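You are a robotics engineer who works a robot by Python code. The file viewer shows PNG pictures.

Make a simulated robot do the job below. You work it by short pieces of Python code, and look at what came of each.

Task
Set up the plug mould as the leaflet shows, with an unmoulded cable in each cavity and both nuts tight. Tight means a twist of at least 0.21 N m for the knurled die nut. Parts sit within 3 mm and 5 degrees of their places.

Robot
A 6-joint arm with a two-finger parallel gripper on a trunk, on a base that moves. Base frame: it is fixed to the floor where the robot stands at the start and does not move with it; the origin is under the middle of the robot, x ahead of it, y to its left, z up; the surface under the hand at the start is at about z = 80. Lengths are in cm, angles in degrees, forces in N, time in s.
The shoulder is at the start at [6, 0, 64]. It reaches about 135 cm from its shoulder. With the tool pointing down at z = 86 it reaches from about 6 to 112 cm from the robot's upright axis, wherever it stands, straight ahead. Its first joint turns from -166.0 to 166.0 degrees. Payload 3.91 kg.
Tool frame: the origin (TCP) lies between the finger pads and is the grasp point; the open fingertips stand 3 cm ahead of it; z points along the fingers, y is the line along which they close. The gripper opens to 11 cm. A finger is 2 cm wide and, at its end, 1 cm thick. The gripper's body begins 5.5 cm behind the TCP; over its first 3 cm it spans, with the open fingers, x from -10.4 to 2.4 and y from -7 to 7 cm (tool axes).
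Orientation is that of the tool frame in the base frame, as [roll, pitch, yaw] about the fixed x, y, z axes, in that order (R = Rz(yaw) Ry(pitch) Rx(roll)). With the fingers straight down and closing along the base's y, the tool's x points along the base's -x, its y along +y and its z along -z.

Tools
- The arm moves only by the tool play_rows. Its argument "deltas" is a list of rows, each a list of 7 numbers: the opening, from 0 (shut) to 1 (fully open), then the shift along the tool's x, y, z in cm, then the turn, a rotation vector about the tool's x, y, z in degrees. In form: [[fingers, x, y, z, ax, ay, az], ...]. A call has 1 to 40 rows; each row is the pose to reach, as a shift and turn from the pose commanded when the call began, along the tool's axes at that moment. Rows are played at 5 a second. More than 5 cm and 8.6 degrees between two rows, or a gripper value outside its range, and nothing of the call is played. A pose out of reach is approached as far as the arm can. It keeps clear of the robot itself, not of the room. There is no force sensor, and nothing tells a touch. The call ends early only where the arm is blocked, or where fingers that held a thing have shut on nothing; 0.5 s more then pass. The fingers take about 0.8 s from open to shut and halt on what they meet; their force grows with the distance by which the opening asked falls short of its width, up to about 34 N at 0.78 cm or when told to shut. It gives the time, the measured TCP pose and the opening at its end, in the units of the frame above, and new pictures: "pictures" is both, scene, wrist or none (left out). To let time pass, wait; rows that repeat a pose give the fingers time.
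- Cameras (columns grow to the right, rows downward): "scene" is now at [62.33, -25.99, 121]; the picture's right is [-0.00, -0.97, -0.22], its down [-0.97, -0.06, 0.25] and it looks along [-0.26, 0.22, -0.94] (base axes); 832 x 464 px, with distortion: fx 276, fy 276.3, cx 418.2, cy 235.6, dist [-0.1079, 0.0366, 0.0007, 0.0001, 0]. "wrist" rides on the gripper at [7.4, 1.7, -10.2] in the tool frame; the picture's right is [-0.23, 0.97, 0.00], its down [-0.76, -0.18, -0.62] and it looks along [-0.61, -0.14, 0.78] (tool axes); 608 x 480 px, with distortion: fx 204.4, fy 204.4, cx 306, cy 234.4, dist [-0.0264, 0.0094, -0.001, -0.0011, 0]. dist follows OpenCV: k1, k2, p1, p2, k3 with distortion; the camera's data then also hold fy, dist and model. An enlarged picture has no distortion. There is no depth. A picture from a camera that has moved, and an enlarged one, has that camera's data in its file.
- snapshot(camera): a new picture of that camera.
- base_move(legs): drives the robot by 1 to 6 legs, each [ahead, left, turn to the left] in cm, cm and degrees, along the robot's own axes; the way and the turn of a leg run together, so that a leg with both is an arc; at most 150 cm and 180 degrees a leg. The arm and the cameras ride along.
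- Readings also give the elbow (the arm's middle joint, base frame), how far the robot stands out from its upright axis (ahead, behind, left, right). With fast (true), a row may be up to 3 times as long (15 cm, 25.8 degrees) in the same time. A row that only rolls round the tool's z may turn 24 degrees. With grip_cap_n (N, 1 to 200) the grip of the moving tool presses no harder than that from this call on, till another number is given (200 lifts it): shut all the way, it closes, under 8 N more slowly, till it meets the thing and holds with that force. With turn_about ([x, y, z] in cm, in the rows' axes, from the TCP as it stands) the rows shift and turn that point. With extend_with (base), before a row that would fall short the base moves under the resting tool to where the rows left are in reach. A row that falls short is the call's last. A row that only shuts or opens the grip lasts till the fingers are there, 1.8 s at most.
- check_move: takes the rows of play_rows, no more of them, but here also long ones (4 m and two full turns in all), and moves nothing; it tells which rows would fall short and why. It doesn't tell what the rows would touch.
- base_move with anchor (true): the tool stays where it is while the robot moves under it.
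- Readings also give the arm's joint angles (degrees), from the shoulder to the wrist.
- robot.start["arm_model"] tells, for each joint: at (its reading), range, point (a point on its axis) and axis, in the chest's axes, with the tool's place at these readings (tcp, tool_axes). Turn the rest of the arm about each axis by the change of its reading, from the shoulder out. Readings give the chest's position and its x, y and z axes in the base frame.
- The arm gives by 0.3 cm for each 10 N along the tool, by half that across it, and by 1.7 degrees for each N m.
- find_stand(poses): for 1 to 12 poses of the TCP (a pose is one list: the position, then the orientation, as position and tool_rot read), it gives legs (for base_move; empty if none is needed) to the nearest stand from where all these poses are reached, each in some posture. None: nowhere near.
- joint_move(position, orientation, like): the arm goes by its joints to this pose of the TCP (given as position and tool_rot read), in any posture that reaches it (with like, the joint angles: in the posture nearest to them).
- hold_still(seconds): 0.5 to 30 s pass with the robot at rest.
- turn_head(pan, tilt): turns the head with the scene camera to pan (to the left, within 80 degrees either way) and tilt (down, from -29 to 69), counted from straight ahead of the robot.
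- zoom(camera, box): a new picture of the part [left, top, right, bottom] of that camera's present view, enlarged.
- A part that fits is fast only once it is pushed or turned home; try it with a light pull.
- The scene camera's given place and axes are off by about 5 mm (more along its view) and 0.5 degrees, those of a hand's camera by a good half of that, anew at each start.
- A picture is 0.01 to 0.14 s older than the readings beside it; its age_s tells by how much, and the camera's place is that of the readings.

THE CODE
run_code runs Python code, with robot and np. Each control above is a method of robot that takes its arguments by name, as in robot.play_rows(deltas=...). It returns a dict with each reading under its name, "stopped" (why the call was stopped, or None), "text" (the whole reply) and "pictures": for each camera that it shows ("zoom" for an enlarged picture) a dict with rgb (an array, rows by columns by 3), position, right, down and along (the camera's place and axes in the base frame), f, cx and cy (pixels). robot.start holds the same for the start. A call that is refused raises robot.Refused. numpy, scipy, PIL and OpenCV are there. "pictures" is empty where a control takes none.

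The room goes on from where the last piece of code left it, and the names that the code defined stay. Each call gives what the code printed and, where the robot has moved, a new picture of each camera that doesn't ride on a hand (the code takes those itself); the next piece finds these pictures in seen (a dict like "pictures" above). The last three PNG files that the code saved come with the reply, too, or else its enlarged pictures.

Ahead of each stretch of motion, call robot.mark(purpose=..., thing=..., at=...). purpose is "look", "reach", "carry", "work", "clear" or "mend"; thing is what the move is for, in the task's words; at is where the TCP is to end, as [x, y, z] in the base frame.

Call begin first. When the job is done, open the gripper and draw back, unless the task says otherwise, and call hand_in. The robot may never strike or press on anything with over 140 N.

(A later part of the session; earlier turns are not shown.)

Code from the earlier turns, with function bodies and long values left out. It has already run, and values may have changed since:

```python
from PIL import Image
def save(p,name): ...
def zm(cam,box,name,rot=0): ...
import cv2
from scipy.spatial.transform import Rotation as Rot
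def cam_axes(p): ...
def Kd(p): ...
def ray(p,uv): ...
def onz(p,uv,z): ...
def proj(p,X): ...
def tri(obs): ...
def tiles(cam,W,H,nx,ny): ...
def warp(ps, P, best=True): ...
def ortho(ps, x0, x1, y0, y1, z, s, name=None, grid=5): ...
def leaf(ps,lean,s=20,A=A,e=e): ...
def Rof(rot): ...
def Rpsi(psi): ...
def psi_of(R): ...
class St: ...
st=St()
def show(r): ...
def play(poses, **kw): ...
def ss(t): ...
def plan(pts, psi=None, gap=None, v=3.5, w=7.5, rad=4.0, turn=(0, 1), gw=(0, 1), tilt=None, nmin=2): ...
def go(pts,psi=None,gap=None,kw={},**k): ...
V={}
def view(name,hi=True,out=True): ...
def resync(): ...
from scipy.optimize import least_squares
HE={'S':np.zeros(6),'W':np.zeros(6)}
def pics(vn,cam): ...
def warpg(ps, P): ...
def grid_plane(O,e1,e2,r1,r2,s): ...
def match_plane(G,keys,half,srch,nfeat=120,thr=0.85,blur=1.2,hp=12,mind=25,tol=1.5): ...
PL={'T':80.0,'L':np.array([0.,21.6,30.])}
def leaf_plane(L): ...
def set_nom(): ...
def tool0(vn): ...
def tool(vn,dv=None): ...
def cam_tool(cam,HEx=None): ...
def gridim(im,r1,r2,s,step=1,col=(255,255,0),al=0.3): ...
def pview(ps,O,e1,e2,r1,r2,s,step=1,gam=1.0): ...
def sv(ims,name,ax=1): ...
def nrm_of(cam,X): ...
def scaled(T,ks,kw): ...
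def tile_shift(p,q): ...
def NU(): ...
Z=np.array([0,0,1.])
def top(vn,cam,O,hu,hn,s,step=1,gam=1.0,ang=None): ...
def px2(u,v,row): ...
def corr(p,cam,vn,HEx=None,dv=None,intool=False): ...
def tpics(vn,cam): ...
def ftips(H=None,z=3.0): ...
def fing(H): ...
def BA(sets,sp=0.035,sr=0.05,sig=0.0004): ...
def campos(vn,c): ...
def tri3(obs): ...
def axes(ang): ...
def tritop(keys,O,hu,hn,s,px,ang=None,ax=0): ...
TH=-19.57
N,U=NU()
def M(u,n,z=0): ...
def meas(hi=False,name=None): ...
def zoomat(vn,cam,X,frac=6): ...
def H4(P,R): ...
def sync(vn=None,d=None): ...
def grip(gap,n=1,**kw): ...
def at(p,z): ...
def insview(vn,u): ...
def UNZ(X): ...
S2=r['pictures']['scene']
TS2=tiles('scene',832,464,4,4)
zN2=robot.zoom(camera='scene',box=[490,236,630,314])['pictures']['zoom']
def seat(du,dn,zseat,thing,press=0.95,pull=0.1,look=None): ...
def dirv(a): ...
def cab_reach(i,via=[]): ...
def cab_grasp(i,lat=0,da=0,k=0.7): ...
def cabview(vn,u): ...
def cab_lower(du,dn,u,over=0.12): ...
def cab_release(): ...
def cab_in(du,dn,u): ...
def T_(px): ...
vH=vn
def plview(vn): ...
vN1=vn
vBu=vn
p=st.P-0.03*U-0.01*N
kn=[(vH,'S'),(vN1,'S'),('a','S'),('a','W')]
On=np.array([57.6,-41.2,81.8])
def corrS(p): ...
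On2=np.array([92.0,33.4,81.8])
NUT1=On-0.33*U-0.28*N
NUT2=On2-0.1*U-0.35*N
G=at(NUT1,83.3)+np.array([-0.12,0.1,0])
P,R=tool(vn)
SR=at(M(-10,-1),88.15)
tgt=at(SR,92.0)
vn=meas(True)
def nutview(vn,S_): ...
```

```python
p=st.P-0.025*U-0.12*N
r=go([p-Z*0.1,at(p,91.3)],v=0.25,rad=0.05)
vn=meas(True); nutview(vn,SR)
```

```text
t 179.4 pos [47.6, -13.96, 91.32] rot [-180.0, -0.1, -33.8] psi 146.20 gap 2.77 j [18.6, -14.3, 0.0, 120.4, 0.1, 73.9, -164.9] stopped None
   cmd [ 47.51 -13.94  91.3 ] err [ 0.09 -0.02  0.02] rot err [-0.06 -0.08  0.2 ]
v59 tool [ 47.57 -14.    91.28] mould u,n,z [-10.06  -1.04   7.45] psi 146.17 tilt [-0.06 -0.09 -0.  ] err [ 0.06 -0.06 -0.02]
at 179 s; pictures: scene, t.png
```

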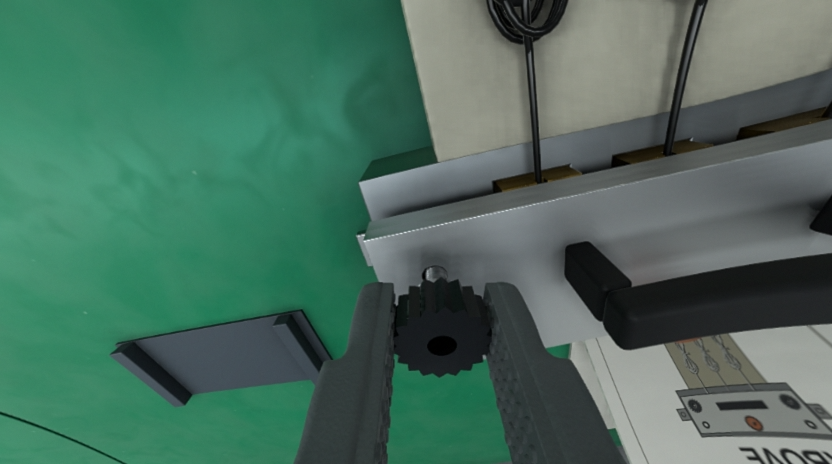

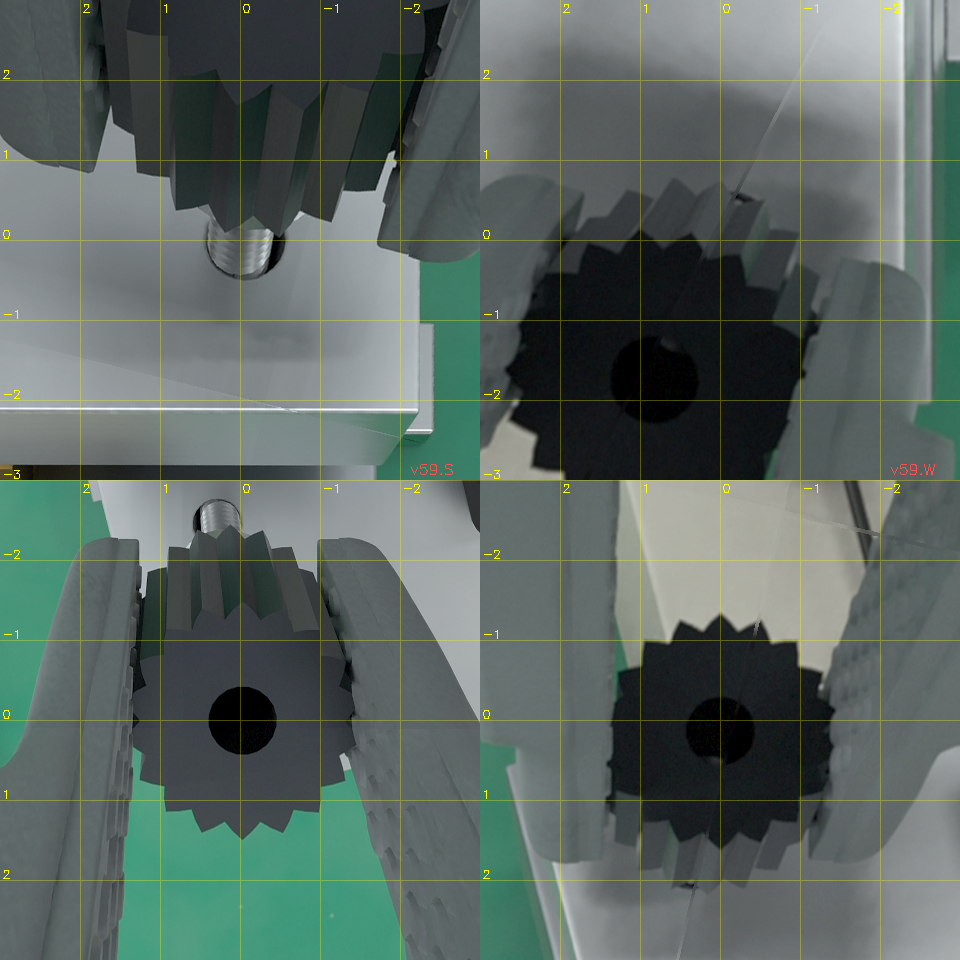

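```python
p=p+0.03*U
r=go([at(p,90.65)],v=0.25)
vn=meas()
if tool(vn)[0][2]-st.P[2]<0.08:
    r=go([at(p,90.1)],v=0.25); vn=meas()
zoomat(vn,'S',SR,3); zoomat(vn,'W',SR,4); nutview(vn,SR)
```

```text
t 180.5 pos [47.54, -13.96, 90.6] rot [-180.0, -0.1, -33.8] psi 146.20 gap 2.77 j [18.6, -14.2, 0.0, 120.9, 0.0, 73.2, -164.8] stopped None
   cmd [ 47.52 -13.91  90.65] err [ 0.02 -0.05 -0.05] rot err [-0.06 -0.08  0.2 ]
v60 tool [ 47.55 -13.93  90.64] mould u,n,z [-10.01  -1.09   6.81] psi 146.20 tilt [-0.06 -0.04 -0.  ] err [ 0.03 -0.02 -0.01]
t 181.5 pos [47.51, -13.95, 90.39] rot [-180.0, -0.1, -33.8] psi 146.20 gap 2.76 j [18.6, -14.2, 0.0, 121.1, 0.1, 73.0, -164.9] stopped None
   cmd [ 47.52 -13.91  90.1 ] err [-0.01 -0.04  0.29] rot err [-0.06 -0.08  0.2 ]
v61 tool [ 47.55 -13.95  90.47] mould u,n,z [-10.02  -1.08   6.64] psi 146.22 tilt [-0.07 -0.12  0.  ] err [ 0.03 -0.04  0.37]
at 181 s; pictures: scene, t.png
```

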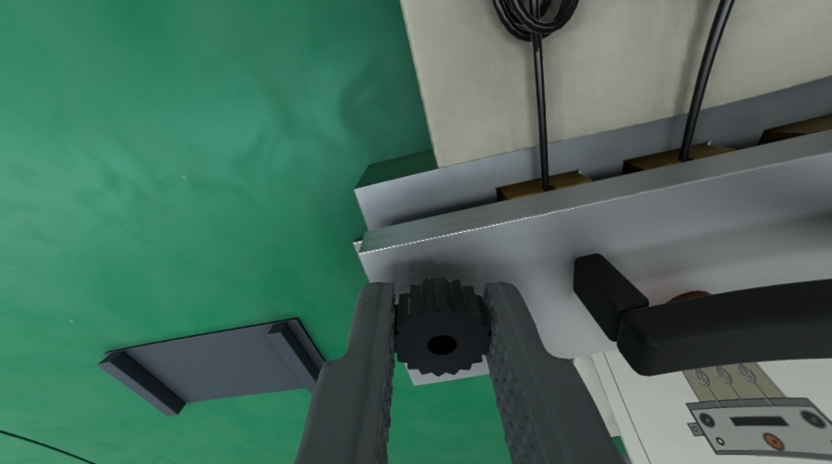

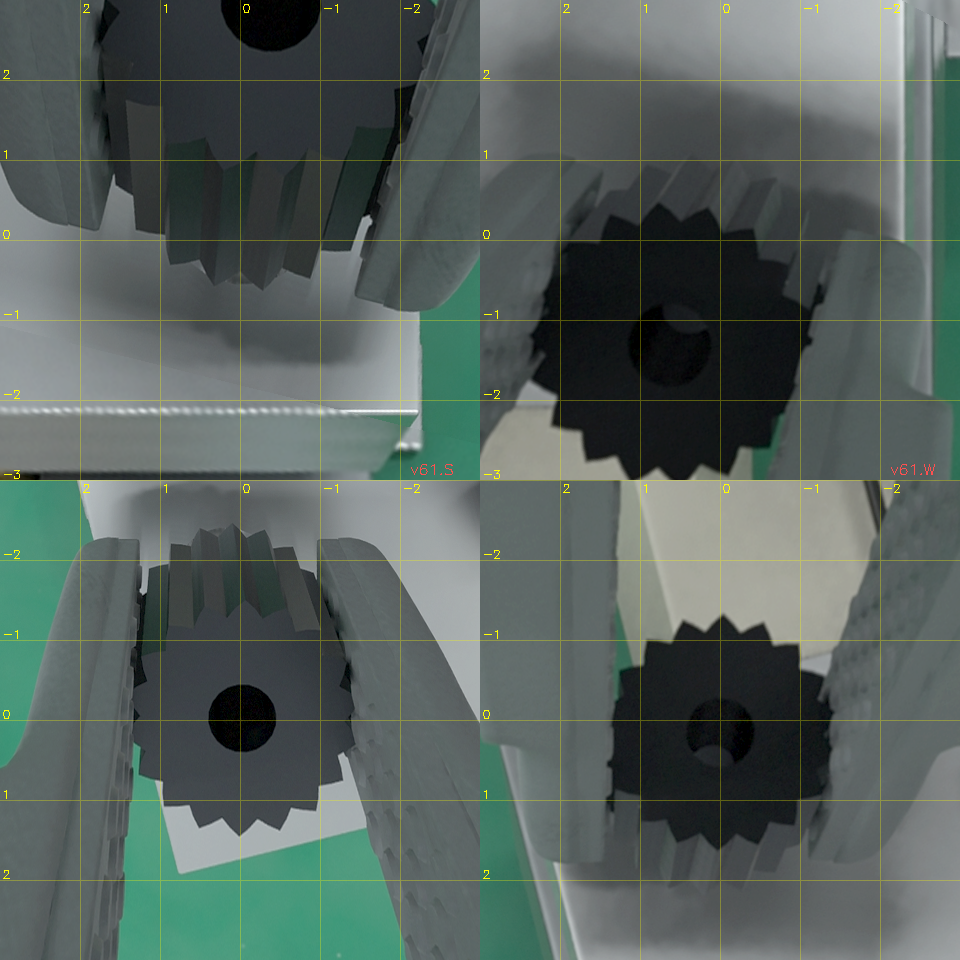

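```python
def spin(dpsi,z1=None,ecc=0.0,gap=None,w=20,gw=(0,1),lead=[],**kw):
    ax=st.P+st.R@np.array([ecc,0,0]); z0=st.P[2]; z1=z0 if z1 is None else z1; g0=st.g if not lead else lead[-1]/11; g1=g0 if gap is None else gap/11
    n=1
    while True:
        t=np.arange(0,n+1)/n; ra=min(0.5,2.0/n)
        f=np.where(t<ra,t*t/(2*ra),np.where(t>1-ra,(1-ra)-(1-t)**2/(2*ra),t-ra/2))/(1-ra)
        if np.max(np.diff(f))*abs(dpsi)<=w: break
        n+=1
    out=[(st.P,st.R,g/11) for g in lead]
    for fi in f[1:]:
        R=Rpsi(st.psi+dpsi*fi); out.append((at(ax-R@np.array([ecc,0,0]),z0+(z1-z0)*fi),R,g0+(g1-g0)*np.clip((fi-gw[0])/(gw[1]-gw[0]),0,1)))
    r=play(out,**kw); st.psi+=dpsi; return r
def nut_angle(vn):
    # phase of the 18 teeth in the tool frame, from the wrist picture
    zoomat(vn,'W',tool(vn)[0]-Z*1.6,4); zoomat(vn,'S',tool(vn)[0]-Z*1.6,3)
    return np.hstack([pview(tpics(vn,c),[0,0,1.58],[0,1,0],[1,0,0],(2.2,-2.2),(-2.2,2.2),80,gam=0.5) for c in 'SW'])
robot.mark(purpose='work',thing='knurled die nut',at=list(at(SR,90.03)))
im0=nut_angle(vn)
r=spin(-160,90.12,0.09,grip_cap_n=18)
vn=meas(); sv([im0,nut_angle(vn)],'t.png',0)
```

```text
t 184.3 pos [47.73, -14.04, 90.43] rot [179.9, 0.2, 166.1] psi -13.90 gap 2.77 j [18.6, -14.1, 0.0, 121.1, 0.1, 72.7, -4.8] stopped None
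   cmd [ 47.69 -13.98  90.12] err [ 0.04 -0.06  0.31] rot err [ 0.05 -0.22  0.1 ]
v62 tool [ 47.68 -14.01  90.38] mould u,n,z [-10.03  -0.94   6.55] psi -13.88 tilt [ 0.07 -0.13  0.  ] err [-0.01 -0.02  0.26]
at 184 s; pictures: scene, t.png
```

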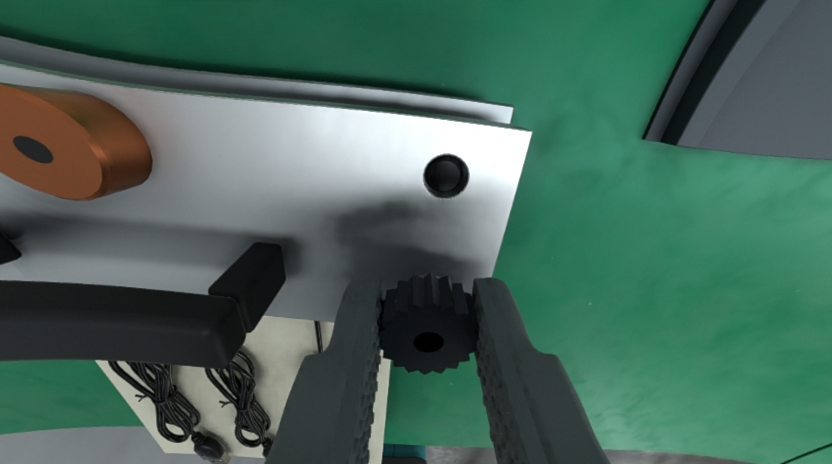

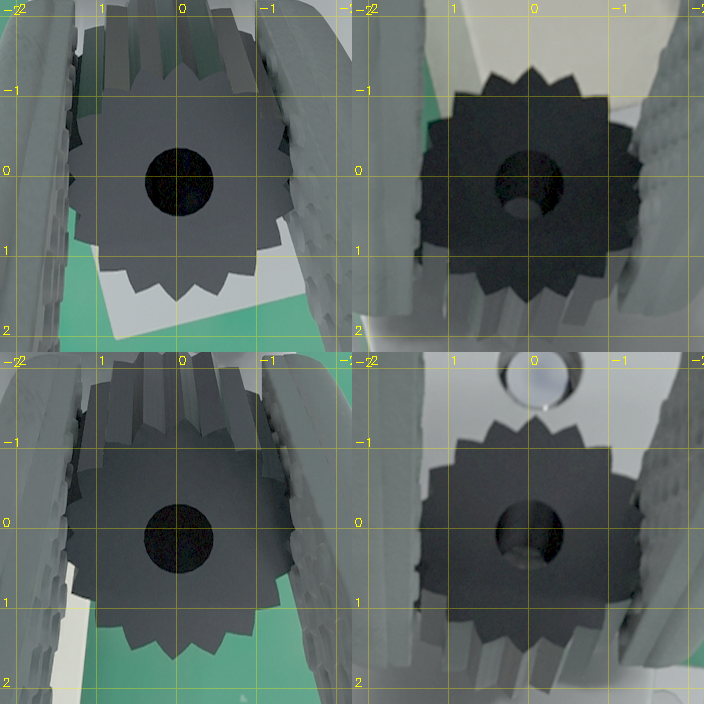

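```python
v_prev=vn
r=spin(-170,90.08,0.09,w=23)
vn=meas(); im1=nut_angle(vn)
def bore(vn):
    im=pview(tpics(vn,'W'),[0,0,1.58],[0,1,0],[1,0,0],(0.7,-0.7),(-0.6,0.8),200,step=0).astype(np.float32)
    im=cv2.GaussianBlur(im,(0,0),2); return gridim(np.clip(im/np.percentile(im,90)*180,0,255).astype(np.uint8),(0.7,-0.7),(-0.6,0.8),200,0.2,al=0.15)
sv([im1,np.hstack([bore(v_) for v_ in ['v61',v_prev,vn]])],'t.png',0)
```

```text
t 186.8 pos [47.51, -13.91, 90.33] rot [179.8, -0.3, -3.7] psi 176.30 gap 2.77 j [18.5, -14.2, 0.0, 121.3, -0.1, 72.5, 165.2] stopped None
   cmd [ 47.51 -13.96  90.08] err [0.   0.05 0.25] rot err [-0.22 -0.29  0.3 ]
v63 tool [ 47.58 -13.96  90.32] mould u,n,z [-10.02  -1.05   6.49] psi 176.27 tilt [-0.26 -0.35 -0.  ] err [ 0.07 -0.    0.24]
at 187 s; pictures: scene, t.png
```

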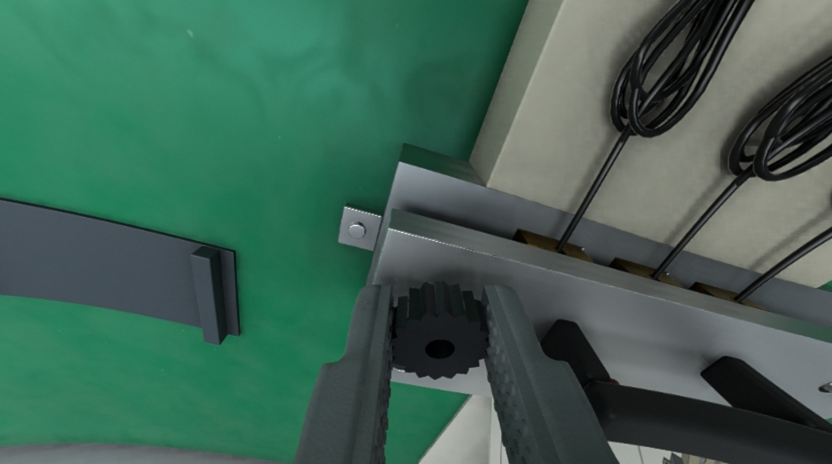

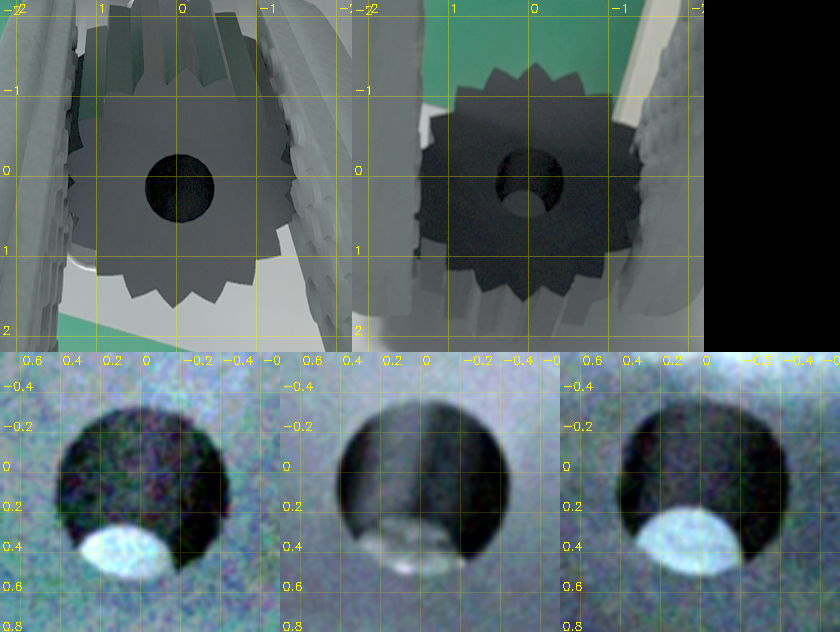

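```python
def rewind(psi1,z,gap=4.0):
    # let go, wind the wrist back, grip again
    ax=st.ax; dpsi=psi1-st.psi; n=1
    while True:
        t=np.arange(0,n+1)/n; ra=min(0.5,2.0/n)
        f=np.where(t<ra,t*t/(2*ra),np.where(t>1-ra,(1-ra)-(1-t)**2/(2*ra),t-ra/2))/(1-ra)
        if np.max(np.diff(f))*abs(dpsi)<=23.5: break
        n+=1
    play([(at(ax,z),st.R,gap/11)])
    r=play([(at(ax,z),Rpsi(st.psi+dpsi*fi),gap/11) for fi in f[1:]]); st.psi=psi1
    return grip(0)
st.ax=st.P+st.R@np.array([0.09,0,0]); print(st.ax)
zc=90.3; vl=[]
for i in range(2):
    rewind(149,zc); zc-=0.117
    r=spin(-336,zc-0.03,w=23)
    vn=meas(); im1=nut_angle(vn); vl.append(vn)
    lag=(psi_of(tool(vn)[1])-st.psi+180)%360-180; print('lag',lag)
    if lag>0.55 or r['stopped']: break
sv([im1,np.hstack([bore(v_) for v_ in ['v63']+vl])],'t.png',0)
```

```text
[ 47.6  -13.96  90.08]
t 187.8 pos [47.61, -13.94, 90.3] rot [179.7, -0.2, -3.8] psi 176.20 gap 3.97 j [18.5, -14.2, 0.0, 121.3, -0.2, 72.5, 165.3] stopped None
   cmd [ 47.6  -13.96  90.3 ] err [0.01 0.02 0.  ] rot err [-0.31 -0.18  0.2 ]
t 191.8 pos [47.62, -13.93, 90.27] rot [-180.0, 0.1, -30.8] psi 149.20 gap 3.97 j [18.6, -14.0, 0.0, 121.2, 0.1, 72.8, -167.9] stopped None
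   cmd [ 47.6  -13.96  90.3 ] err [ 0.02  0.03 -0.03] rot err [0.05 0.09 0.2 ]
t 192.8 pos [47.62, -13.9, 90.26] rot [-180.0, 0.0, -30.8] psi 149.20 gap 2.79 j [18.6, -14.1, 0.0, 121.3, 0.1, 72.7, -167.8] stopped None
   cmd [ 47.6  -13.96  90.3 ] err [ 0.02  0.06 -0.04] rot err [ 0.  -0.   0.2]
t 196.8 pos [47.68, -13.95, 90.24] rot [179.9, 0.0, -7.0] psi 173.00 gap 2.79 j [18.6, -14.0, 0.0, 121.4, -0.1, 72.6, 168.4] stopped None
   cmd [ 47.6  -13.96  90.15] err [0.08 0.01 0.09] rot err [-0.1   0.01 -0.  ]
v64 tool [ 47.65 -13.97  90.16] mould u,n,z [-10.01  -0.98   6.33] psi 173.04 tilt [-0.13 -0.05 -0.  ] err [ 0.06 -0.01  0.  ]
lag 0.044879924502538415
t 197.4 pos [47.66, -13.97, 90.24] rot [179.9, 0.1, -7.1] psi 172.90 gap 3.98 j [18.5, -14.0, 0.0, 121.4, -0.1, 72.6, 168.4] stopped None
   cmd [ 47.6  -13.96  90.18] err [ 0.06 -0.01  0.06] rot err [-0.09  0.11 -0.1 ]
t 201.4 pos [47.66, -13.99, 90.25] rot [-179.8, 0.1, -30.7] psi 149.30 gap 3.98 j [18.8, -14.0, 0.0, 121.4, 0.3, 72.6, -168.1] stopped None
   cmd [ 47.6  -13.96  90.18] err [ 0.06 -0.03  0.07] rot err [ 0.22 -0.02  0.3 ]
t 202.5 pos [47.66, -13.94, 90.29] rot [-179.8, -0.1, -30.8] psi 149.20 gap 2.79 j [18.7, -14.2, 0.0, 121.4, 0.3, 72.4, -168.0] stopped None
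   cmd [ 47.6  -13.96  90.18] err [0.06 0.02 0.11] rot err [ 0.12 -0.19  0.2 ]
t 206.5 pos [47.62, -14.01, 89.99] rot [179.7, -0.1, -6.8] psi 173.20 gap 2.78 j [18.5, -14.1, 0.0, 121.5, -0.3, 72.4, 168.4] stopped None
   cmd [ 47.6  -13.96  90.04] err [ 0.02 -0.05 -0.05] rot err [-0.31 -0.06  0.2 ]
v65 tool [ 47.61 -13.99  90.07] mould u,n,z [-10.05  -1.01   6.24] psi 173.17 tilt [-0.33 -0.09 -0.  ] err [ 0.01 -0.03  0.04]
lag 0.16641400854780386
at 207 s; pictures: scene, t.png
```

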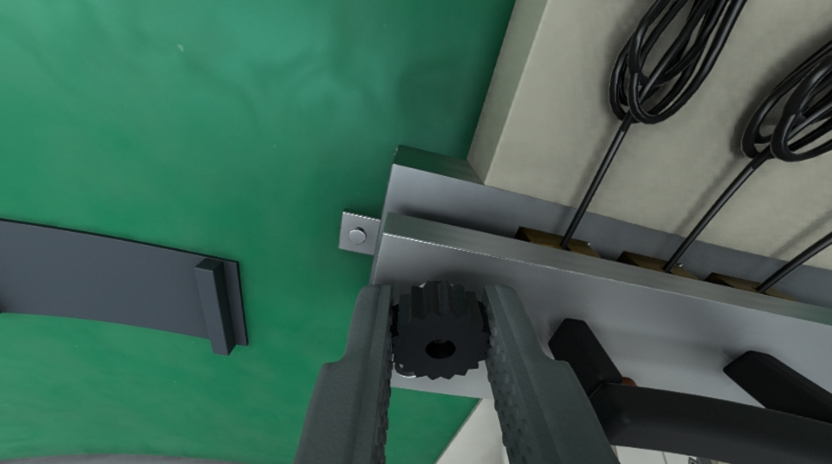

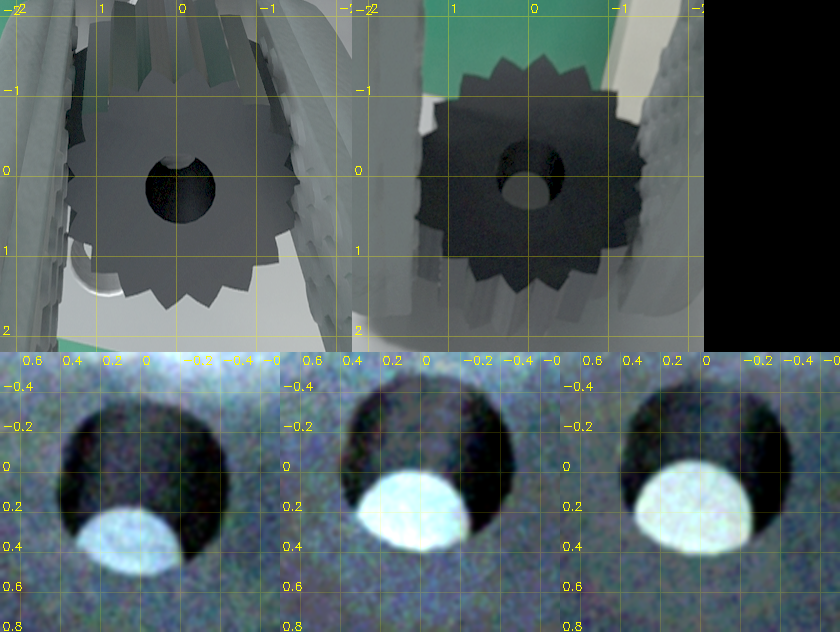

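```python
def lagof(vn): return (psi_of(tool(vn)[1])-st.psi+180)%360-180
rewind(149,zc); vl=[vn]
for d in (-190,-146):
    zc+=d/360*0.125
    r=spin(d,zc-0.03,w=23)
    vn=meas(); im1=nut_angle(vn); vl.append(vn); print('lag',lagof(vn))
    if lagof(vn)>0.5 or r['stopped']: break
sv([im1,np.hstack([bore(v_) for v_ in vl])],'t.png',0)
```

```text
t 207.1 pos [47.61, -14.05, 89.99] rot [-179.9, 0.0, -6.9] psi 173.10 gap 3.99 j [18.7, -14.0, 0.0, 121.4, 0.2, 72.5, 168.1] stopped None
   cmd [ 47.6  -13.96  90.07] err [ 0.01 -0.09 -0.08] rot err [ 0.1  -0.01  0.1 ]
t 211.1 pos [47.61, -14.01, 90.0] rot [-179.8, 0.0, -30.9] psi 149.10 gap 3.99 j [18.6, -14.0, 0.0, 121.4, 0.2, 72.5, -167.9] stopped None
   cmd [ 47.6  -13.96  90.07] err [ 0.01 -0.05 -0.07] rot err [ 0.17 -0.1   0.1 ]
t 212.2 pos [47.59, -14.0, 89.99] rot [-180.0, -0.4, -30.8] psi 149.20 gap 2.82 j [18.6, -14.2, 0.0, 121.6, 0.1, 72.2, -167.8] stopped None
   cmd [ 47.6  -13.96  90.07] err [-0.01 -0.04 -0.08] rot err [-0.21 -0.34  0.2 ]
t 215.0 pos [47.6, -13.84, 90.01] rot [179.8, 0.0, 138.9] psi -41.10 gap 2.77 j [18.6, -14.0, 0.0, 121.5, 0.2, 72.4, 22.4] stopped None
   cmd [ 47.6  -13.96  89.97] err [0.   0.12 0.04] rot err [ 0.15 -0.13 -0.1 ]
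v66 tool [ 47.59 -13.86  90.  ] mould u,n,z [-9.92 -1.07  6.17] psi -41.11 tilt [ 0.18 -0.07 -0.  ] err [-0.    0.1   0.03]
lag -0.10844229130003669
t 217.4 pos [47.66, -13.91, 89.91] rot [179.9, -0.3, -6.9] psi 173.10 gap 2.77 j [18.6, -14.1, 0.0, 121.6, 0.0, 72.0, 168.3] stopped None
   cmd [ 47.6  -13.96  89.92] err [ 0.06  0.05 -0.01] rot err [-0.14 -0.29  0.1 ]
v67 tool [ 47.71 -14.    89.93] mould u,n,z [-10.01  -0.91   6.1 ] psi 173.10 tilt [-0.16 -0.39 -0.  ] err [ 0.12 -0.04  0.01]
lag 0.0994255415578209
at 217 s; pictures: scene, t.png
```

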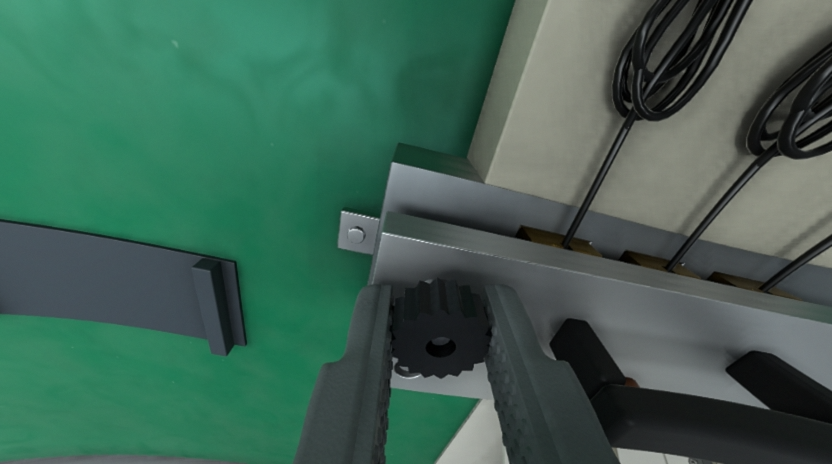

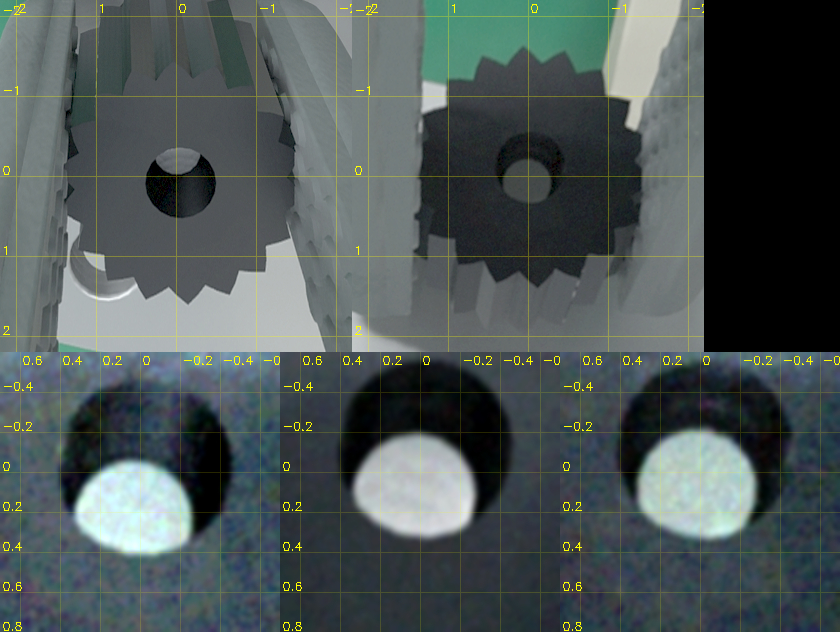

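```python
rewind(149,zc+0.03); zc+=0.03; vl=[]; ims=[]
vn=meas(); ims.append(nut_angle(vn))
for d in (-75,-25,-25,-25,-25,-25):
    zc+=d/360*0.125
    r=spin(d,zc-0.03,w=15)
    vn=meas(); ims.append(nut_angle(vn)); vl.append(vn); print('lag',lagof(vn))
    if lagof(vn)>0.45 or r['stopped']: break
sv(ims[-3:],'t.png',0)
```

```text
t 218.0 pos [47.57, -13.91, 89.96] rot [179.9, -0.3, -7.0] psi 173.00 gap 3.96 j [18.6, -14.1, 0.0, 121.7, 0.0, 72.1, 168.4] stopped None
   cmd [ 47.6  -13.96  89.98] err [-0.03  0.05 -0.02] rot err [-0.14 -0.29 -0.  ]
t 222.0 pos [47.7, -13.92, 90.0] rot [-179.9, -0.2, -30.7] psi 149.30 gap 3.96 j [18.6, -14.1, 0.0, 121.6, 0.1, 72.1, -167.9] stopped None
   cmd [ 47.6  -13.96  89.98] err [0.1  0.04 0.02] rot err [-0.02 -0.22  0.3 ]
t 223.5 pos [47.69, -13.89, 90.0] rot [-179.9, -0.1, -30.7] psi 149.30 gap 2.84 j [18.6, -14.0, 0.0, 121.6, 0.1, 72.2, -167.9] stopped None
   cmd [ 47.6  -13.96  89.98] err [0.09 0.07 0.02] rot err [ 0.03 -0.14  0.3 ]
v68 tool [ 47.63 -13.98  89.98] mould u,n,z [-10.02  -0.99   6.15] psi 149.23 tilt [-0.01 -0.18  0.  ] err [ 0.04 -0.02  0.  ]
t 225.5 pos [47.71, -13.89, 89.97] rot [-180.0, 0.1, -106.0] psi 74.00 gap 2.81 j [18.7, -14.0, 0.0, 121.5, 0.2, 72.3, -92.7] stopped None
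   cmd [ 47.6  -13.96  89.92] err [0.11 0.07 0.05] rot err [ 0.1  -0.03  0.  ]
v69 tool [ 47.67 -13.93  89.91] mould u,n,z [-9.97 -0.97  6.08] psi 73.98 tilt [0.04 0.01 0.  ] err [ 0.07  0.03 -0.02]
lag -0.02169101561315756
t 226.6 pos [47.71, -13.89, 89.96] rot [-180.0, 0.2, -130.9] psi 49.10 gap 2.81 j [18.7, -14.0, 0.0, 121.6, 0.2, 72.3, -67.8] stopped None
   cmd [ 47.6  -13.96  89.91] err [0.11 0.07 0.05] rot err [ 0.15 -0.13  0.1 ]
v70 tool [ 47.67 -13.94  89.96] mould u,n,z [-9.97 -0.97  6.13] psi 49.05 tilt [ 0.06 -0.05  0.  ] err [0.07 0.02 0.04]
lag 0.04677091893435659
t 227.8 pos [47.66, -14.01, 89.89] rot [179.8, 0.0, -155.9] psi 24.10 gap 2.76 j [18.6, -14.0, 0.0, 121.6, 0.0, 72.4, -42.8] stopped None
   cmd [ 47.6  -13.96  89.91] err [ 0.06 -0.05 -0.02] rot err [0.18 0.08 0.1 ]
v71 tool [ 47.59 -13.99  89.9 ] mould u,n,z [-10.05  -1.04   6.07] psi 24.09 tilt [ 0.08  0.13 -0.  ] err [-0.01 -0.03 -0.  ]
lag 0.09477254408875524
t 229.4 pos [47.71, -13.98, 89.89] rot [-179.9, 0.1, 179.2] psi -0.80 gap 2.83 j [18.6, -14.0, 0.0, 121.6, 0.1, 72.2, -17.8] stopped None
   cmd [ 47.6  -13.96  89.9 ] err [ 0.11 -0.02 -0.01] rot err [-0.1 -0.1  0.2]
v72 tool [ 47.65 -13.99  89.92] mould u,n,z [-10.02  -0.97   6.09] psi -0.82 tilt [ 0.02  0.01 -0.  ] err [ 0.05 -0.03  0.02]
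lag 0.17939385079287717
t 230.5 pos [47.67, -13.96, 89.88] rot [179.9, 0.0, 154.5] psi -25.50 gap 2.88 j [18.6, -14.0, 0.0, 121.6, 0.1, 72.3, 6.8] stopped None
   cmd [ 47.6  -13.96  89.89] err [ 0.07  0.   -0.01] rot err [ 0.09 -0.04  0.5 ]
v73 tool [ 47.6  -13.91  89.87] mould u,n,z [-9.97 -1.05  6.04] psi -25.42 tilt [ 0.14  0.08 -0.  ] err [ 0.    0.05 -0.01]
lag 0.5768775357231561
at 230 s; pictures: scene, t.png
```

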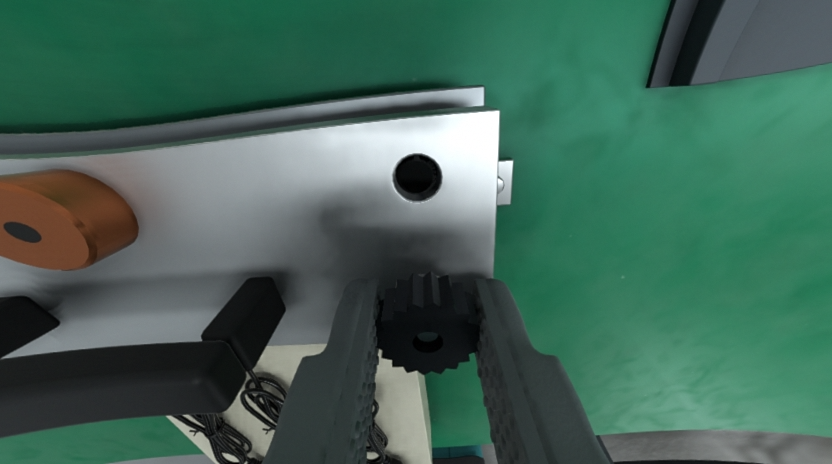

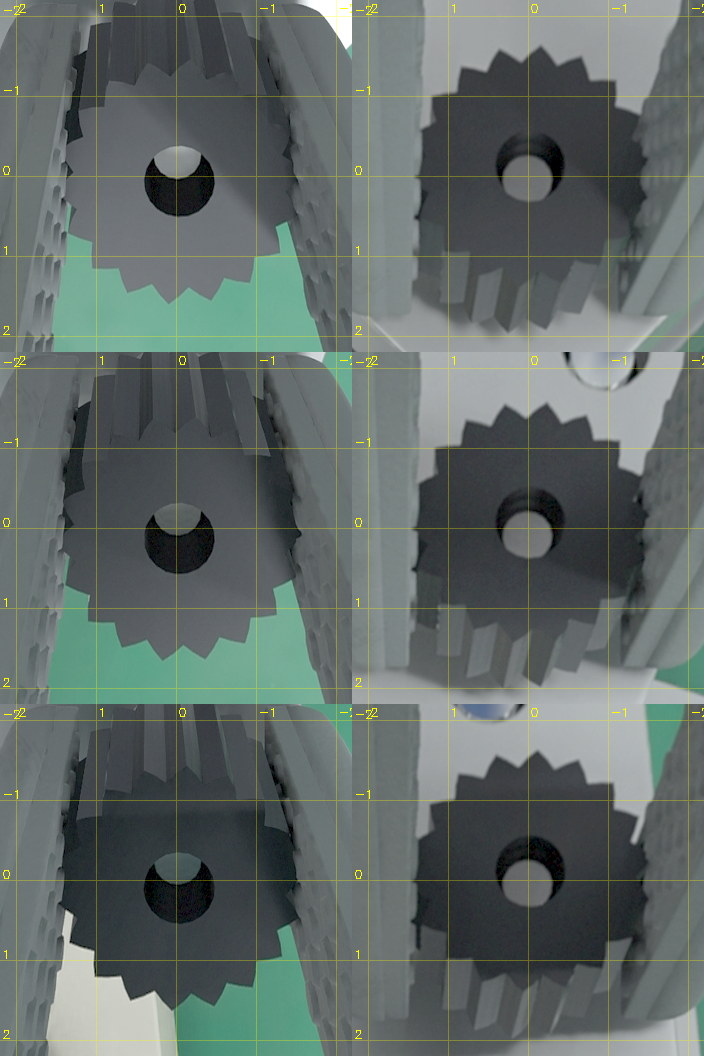

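```python
def phase(vn,zt=1.45):
    # tooth phase (degrees, counter-clockwise from above) in the tool frame and in the room, modulo 20
    ps=tpics(vn,'W'); best=None
    im=cv2.cvtColor(warpg(ps,grid_plane([0,0,zt],[0,1,0],[1,0,0],(2.2,-2.2),(-2.2,2.2),100)),cv2.COLOR_RGB2GRAY).astype(np.float32)
    im=cv2.GaussianBlur(np.log(im+8),(0,0),1.5)
    def samp(cx,cy,r,a): return cv2.remap(im,(cx-100*r*np.sin(a)).astype(np.float32)[None],(cy-100*r*np.cos(a)).astype(np.float32)[None],cv2.INTER_LINEAR)[0]
    a=np.radians(np.arange(-60,60,0.5)); cx=222.5
    for cy in np.arange(200,240,1.0):
        s_=samp(cx,cy,1.38,a)+samp(cx,cy,1.41,a); c=((s_.mean()-s_)*np.exp(18j*a)).mean()
        if best is None or abs(c)>abs(best[0]): best=(c,cy)
    ph=np.degrees(np.angle(best[0]))/18
    return round(float(ph),1),round(float((ph+psi_of(tool(vn)[1]))%20),1),round(float(abs(best[0])),2),best[1]
for v_ in ['v67','v68']+vl: print(v_,'psi %.1f'%psi_of(tool(v_)[1]),V[v_]['gap'],phase(v_))
```

```text
v67 psi 173.1 2.77 (4.1, 17.2, 0.67, np.float64(217.0))
v68 psi 149.2 2.84 (8.3, 17.5, 1.07, np.float64(226.0))
v69 psi 74.0 2.81 (8.4, 2.4, 0.82, np.float64(225.0))
v70 psi 49.0 2.81 (8.6, 17.7, 0.8, np.float64(225.0))
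v71 psi 24.1 2.76 (-4.3, 19.7, 0.87, np.float64(216.0))
v72 psi -0.8 2.83 (-6.9, 12.3, 0.91, np.float64(222.0))
v73 psi -25.4 2.88 (-2.9, 11.7, 0.9, np.float64(217.0))
at 230 s; pictures: none, as the robot has not moved
```

```python
def tight_step(d,**kw):
    r=spin(d,w=8,**kw); vn=meas(); nut_angle(vn); print('   LAG %.2f gap %.2f phase'%(lagof(vn),V[vn]['gap']),phase(vn)); return vn
vn=tight_step(-9,lead=[0],grip_cap_n=200)
if lagof(vn)<1.0: vn=tight_step(-9)
```

```text
t 231.6 pos [47.76, -13.97, 89.92] rot [179.9, 0.1, 145.5] psi -34.50 gap 2.81 j [18.6, -14.0, 0.0, 121.6, 0.1, 72.3, 15.9] stopped None
   cmd [ 47.6  -13.96  89.89] err [ 0.16 -0.01  0.03] rot err [ 0.03 -0.14  0.5 ]
v74 tool [ 47.64 -13.93  89.85] mould u,n,z [-9.97 -1.    6.02] psi -34.50 tilt [ 0.13  0.02 -0.  ] err [ 0.05  0.03 -0.04]
   LAG 0.50 gap 2.81 phase (6.1, 11.7, 0.95, np.float64(222.0))
t 232.5 pos [47.72, -13.93, 89.92] rot [179.9, 0.2, 136.7] psi -43.30 gap 2.74 j [18.6, -14.1, 0.0, 121.7, 0.1, 72.0, 24.7] stopped None
   cmd [ 47.6  -13.96  89.89] err [0.12 0.03 0.03] rot err [-0.07 -0.21  0.7 ]
v75 tool [ 47.63 -13.9   89.87] mould u,n,z [-9.94 -1.03  6.04] psi -43.33 tilt [-0.   -0.21  0.  ] err [ 0.03  0.07 -0.02]
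   LAG 0.67 gap 2.74 phase (-5.0, 11.7, 0.83, np.float64(217.0))
at 232 s; pictures: scene, 1393_zoom.png, 1397_zoom.png, 1398_zoom.png
```

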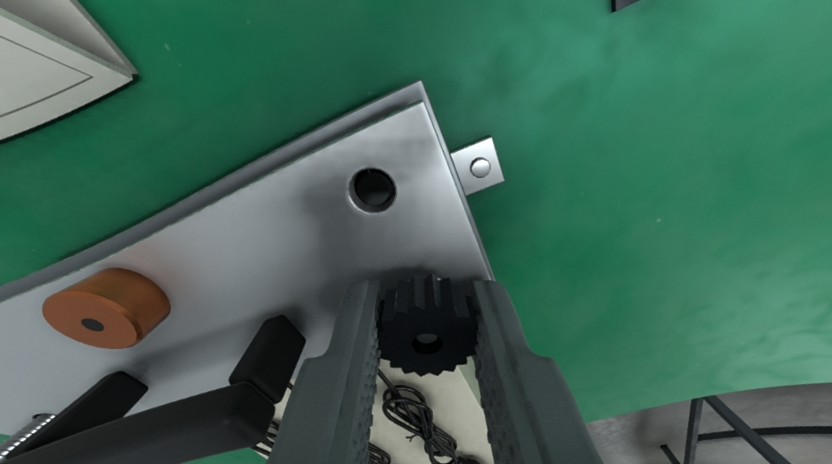

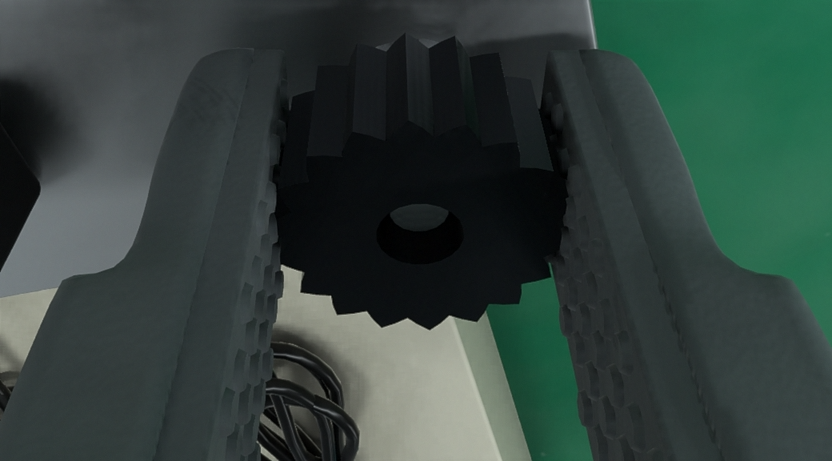

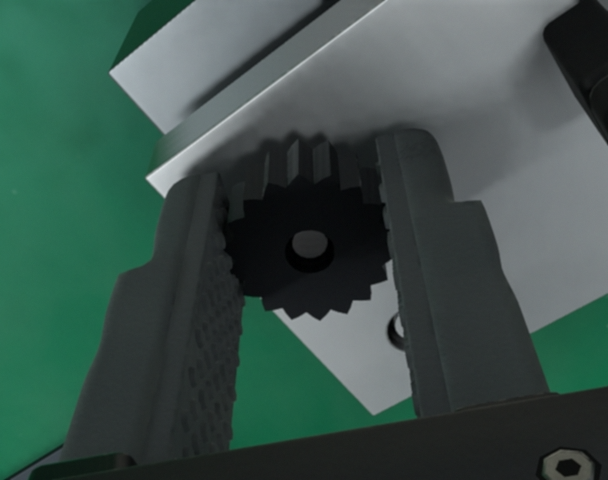

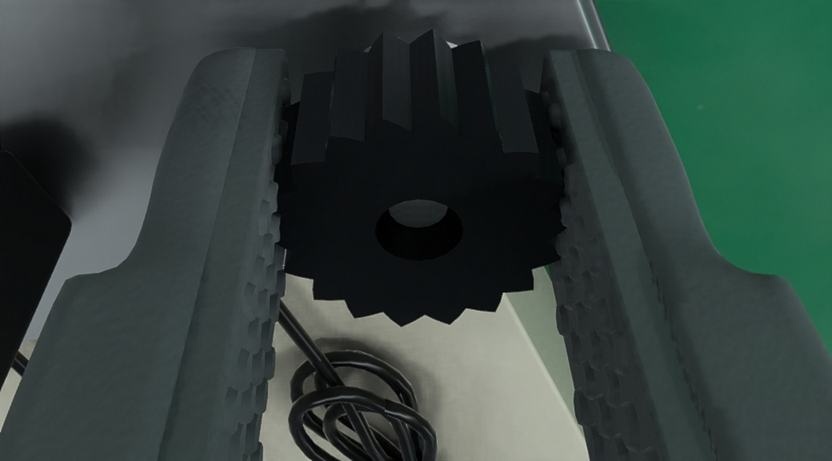

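```python
for i in range(3):
    vn=tight_step(-7)
    if lagof(vn)>0.95: break
sv(nut_angle(vn),'t.png')
```

```text
t 233.3 pos [47.76, -13.97, 89.92] rot [179.9, 0.1, 129.9] psi -50.10 gap 2.74 j [18.6, -14.0, 0.0, 121.6, 0.1, 72.2, 31.4] stopped None
   cmd [ 47.6  -13.96  89.89] err [ 0.16 -0.01  0.03] rot err [-0.01 -0.14  0.9 ]
v76 tool [ 47.68 -13.93  89.84] mould u,n,z [-9.96 -0.96  6.01] psi -50.10 tilt [ 0.05 -0.14  0.  ] err [ 0.08  0.03 -0.05]
   LAG 0.90 gap 2.74 phase (-2.4, 7.5, 0.74, np.float64(223.0))
t 234.1 pos [47.73, -13.92, 89.92] rot [179.9, -0.1, 123.0] psi -57.00 gap 2.8 j [18.6, -14.1, 0.0, 121.7, 0.1, 72.2, 38.5] stopped None
   cmd [ 47.6  -13.96  89.89] err [0.13 0.04 0.03] rot err [ 0.14 -0.03  1.  ]
v77 tool [ 47.63 -13.89  89.86] mould u,n,z [-9.94 -1.02  6.03] psi -57.07 tilt [ 0.11 -0.09 -0.  ] err [ 0.04  0.07 -0.03]
   LAG 0.93 gap 2.80 phase (1.4, 4.3, 0.68, np.float64(217.0))
t 234.9 pos [47.77, -13.99, 89.92] rot [179.9, 0.0, 115.8] psi -64.20 gap 2.79 j [18.7, -14.0, 0.0, 121.6, 0.1, 72.2, 45.5] stopped None
   cmd [ 47.6  -13.96  89.89] err [ 0.17 -0.03  0.03] rot err [ 0.04 -0.09  0.8 ]
v78 tool [ 47.71 -13.97  89.91] mould u,n,z [-9.98 -0.93  6.08] psi -64.21 tilt [ 0.15 -0.11 -0.  ] err [ 0.11 -0.    0.02]
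   LAG 0.79 gap 2.79 phase (8.4, 4.2, 0.54, np.float64(225.0))
at 235 s; pictures: scene, t.png
```

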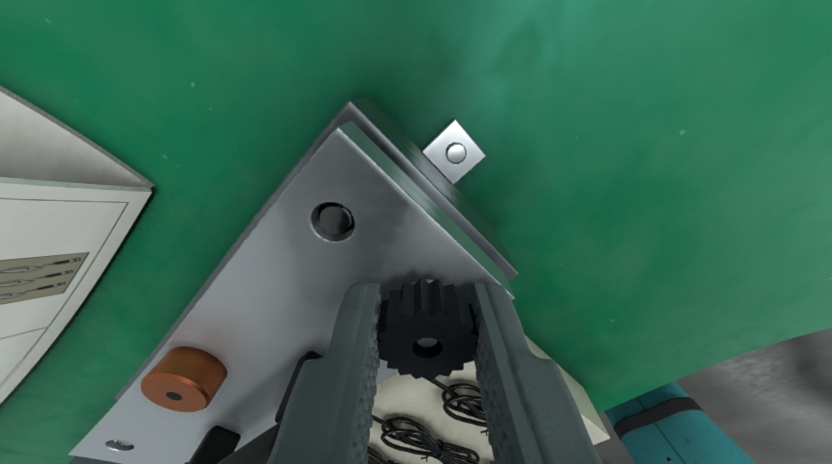

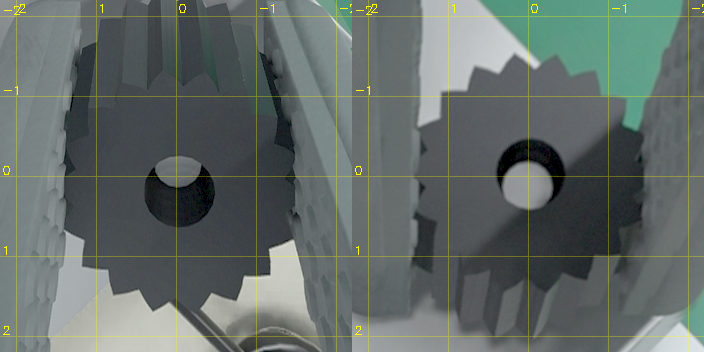

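```python
am=robot.start['arm_model']; CH=np.array(robot.start['chest position']); CA=np.array(robot.start['chest axes']).T
def fk(q):
    T=np.eye(4); Ts=[]
    for a,p_,q0,qi in zip(am['axis'],am['point'],am['at'],q):
        a=np.array(a,float)
        if np.linalg.norm(a)>0:
            R=Rot.from_rotvec(a/np.linalg.norm(a)*(qi-q0),degrees=True).as_matrix(); T=T@H4(np.array(p_)-R@np.array(p_),R)
        Ts.append(H4(CH,CA)@T)
    pts=np.array([(T_@np.r_[p_,1])[:3] for T_,p_ in zip(Ts,am['point'])])
    E=Ts[-1]@H4(am['tcp'],np.array(am['tool_axes']).T); return pts,E,Ts
def ik(P,R,q0):
    def f(x):
        q=np.insert(x,2,0); _,E,_=fk(q); return np.r_[E[:3,3]-P,Rot.from_matrix(E[:3,:3]@R.T).as_rotvec(degrees=True)]
    return np.insert(least_squares(f,np.delete(np.array(q0,float),2)).x,2,0)
G2=at(NUT2,83.3); q=ik(G2,Rpsi(160.43),[-21,30,0,70,0,80,-139]); print(q); pts,_,_=fk(q); print(UNZ(pts)+[0,0,83.83])
A_,e_,up_=leaf_plane(PL['L'])
sv([pview(pics('v18','W'),A_,e_,up_,(45,35),(33,-1),25,step=1),pview(pics('a','W'),A_,e_,up_,(45,35),(33,-1),25,step=1)],'t2.png')
ims=[]
for v_,c in [('a','S'),('b','S'),('v49','W'),('v51','W')]:
    pts_,_,_=fk(V[v_]['j']); d=pts_[2]-pts_[1]; d/=np.linalg.norm(d); o=campos(v_,c); side=np.cross(d,pts_[1]-o); side/=np.linalg.norm(side)
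    az=-V[v_]['j'][0]; print(v_,'side dir in link frame: fwd %.2f left %.2f'%(side@np.cross(axes(az)[1],d),side@axes(az)[1]))
    ims.append(pview(pics(v_,c),pts_[1],side,d,(-11,11),(40,-8),16,step=2))
sv(ims,'t.png')
print(UNZ(onz(pics('b','S')[0],[[286,422],[830,178]],79.82)))
```

```text
[ -21.36   34.53    0.     67.09    0.     78.38 -139.07]
[[-10.84 -44.88  49.08]
 [-10.84 -44.87  64.08]
 [ -4.24 -37.26  78.74]
 [ 13.67 -16.61 110.29]
 [ 25.51  -2.95 111.3 ]
 [ 49.39  24.59 103.8 ]
 [ 49.39  24.59  96.8 ]]
a side dir in link frame: fwd 0.06 left -1.00
b side dir in link frame: fwd -0.08 left -1.00
v49 side dir in link frame: fwd 0.12 left -0.99
v51 side dir in link frame: fwd 0.12 left -0.99
[[ 49.91 -28.22  -4.01]
 [-33.58 -28.67  -4.01]]
at 235 s; pictures: t2.png, t.png
```

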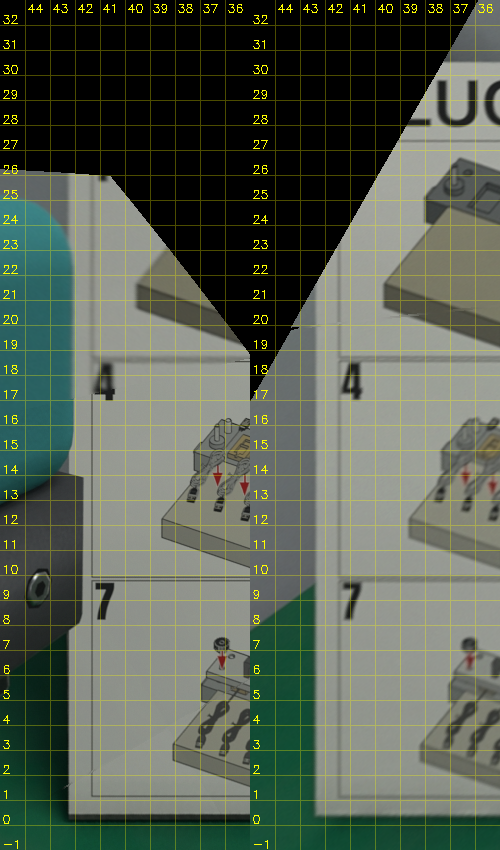

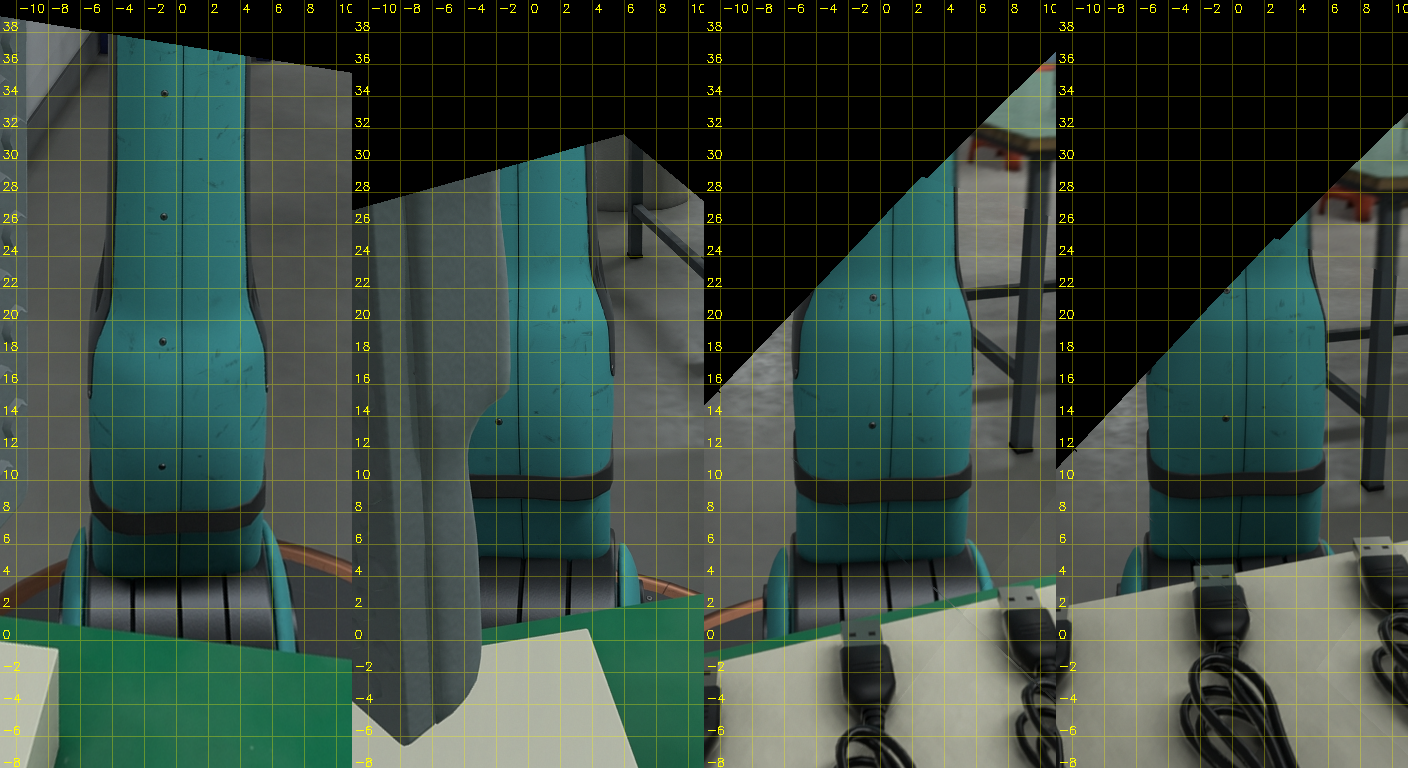

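```python
robot.mark(purpose='clear',thing='knurled die nut',at=list(at(st.P,100)))
r=play([(st.P,st.R,4.6/11)])
r=go([at(st.P,100)],psi=-20,v=3,w=8.4)
vpre=meas(True)
sv([top(vpre,c,at(M(-5,0),88.43),10,5,55,gam=0.7) for c in 'SW'],'t0.png',0)
robot.mark(purpose='reach',thing='knurled die nut',at=list(st.P+np.array([9.0,26.5,0])))
r=robot.base_move(legs=[[9.0,26.5,0]]); print(r['text']); st.last=r
vn=meas(True); vpost=vn
sv([top(vn,c,at(M(10,0),86.43),6,5,55,gam=0.8) for c in 'SW'],'t.png')
sv([pview(tpics(v_,'S'),[0,0,3],[0,1,0],[1,0,0],(5,-5),(-1.6,0),110,gam=0.7,step=0.5) for v_ in (vpre,vn)],'t2.png',0)
```

```text
t 235.5 pos [47.72, -13.98, 89.91] rot [179.8, 0.0, 115.3] psi -64.70 gap 4.61 j [18.6, -14.0, 0.0, 121.6, 0.1, 72.3, 46.0] stopped None
   cmd [ 47.6  -13.96  89.89] err [ 0.12 -0.02  0.02] rot err [ 0.08 -0.18  0.3 ]
t 237.6 pos [47.57, -14.12, 99.89] rot [-179.9, 0.2, 160.0] psi -20.00 gap 4.61 j [18.5, -15.4, 0.0, 112.1, -0.1, 83.0, 1.5] stopped None
   cmd [ 47.6  -13.96 100.  ] err [-0.03 -0.16 -0.11] rot err [-0.16 -0.15 -0.  ]
v79 tool [ 47.57 -14.03  99.93] mould u,n,z [-10.09  -1.04  16.1 ] psi -20.00 tilt [-0.16 -0.08 -0.  ] err [-0.03 -0.06 -0.07]
time_s: 239.7
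position: [56.54, 12.42, 99.95]
tool_rot: [-179.9, 0.2, 159.8]
finger_gap: 4.61
joint angles: [18.5, -15.4, 0.0, 112.1, -0.1, 83.0, 1.5]
elbow: [4.47, 29.97, 122.45]
robot x, y, heading: [9.0, 26.58, -0.1]
stands out: [59.1, 30.5, 30.5, 30.5]
chest position: [15.15, 26.45, 63.98]
chest axes: [[1.0, -0.0017, -0.0016], [0.0017, 1.0, 0.0005], [0.0016, -0.0005, 1.0]]
head pan, tilt: [0.0, 28.1]
v80 tool [56.54 12.42 99.9 ] mould u,n,z [17.84 -1.44 16.07] psi -20.17 tilt [-0.14 -0.06 -0.  ] err [ 8.94 26.38 -0.1 ]
at 240 s; pictures: scene, t0.png, t.png, t2.png
```

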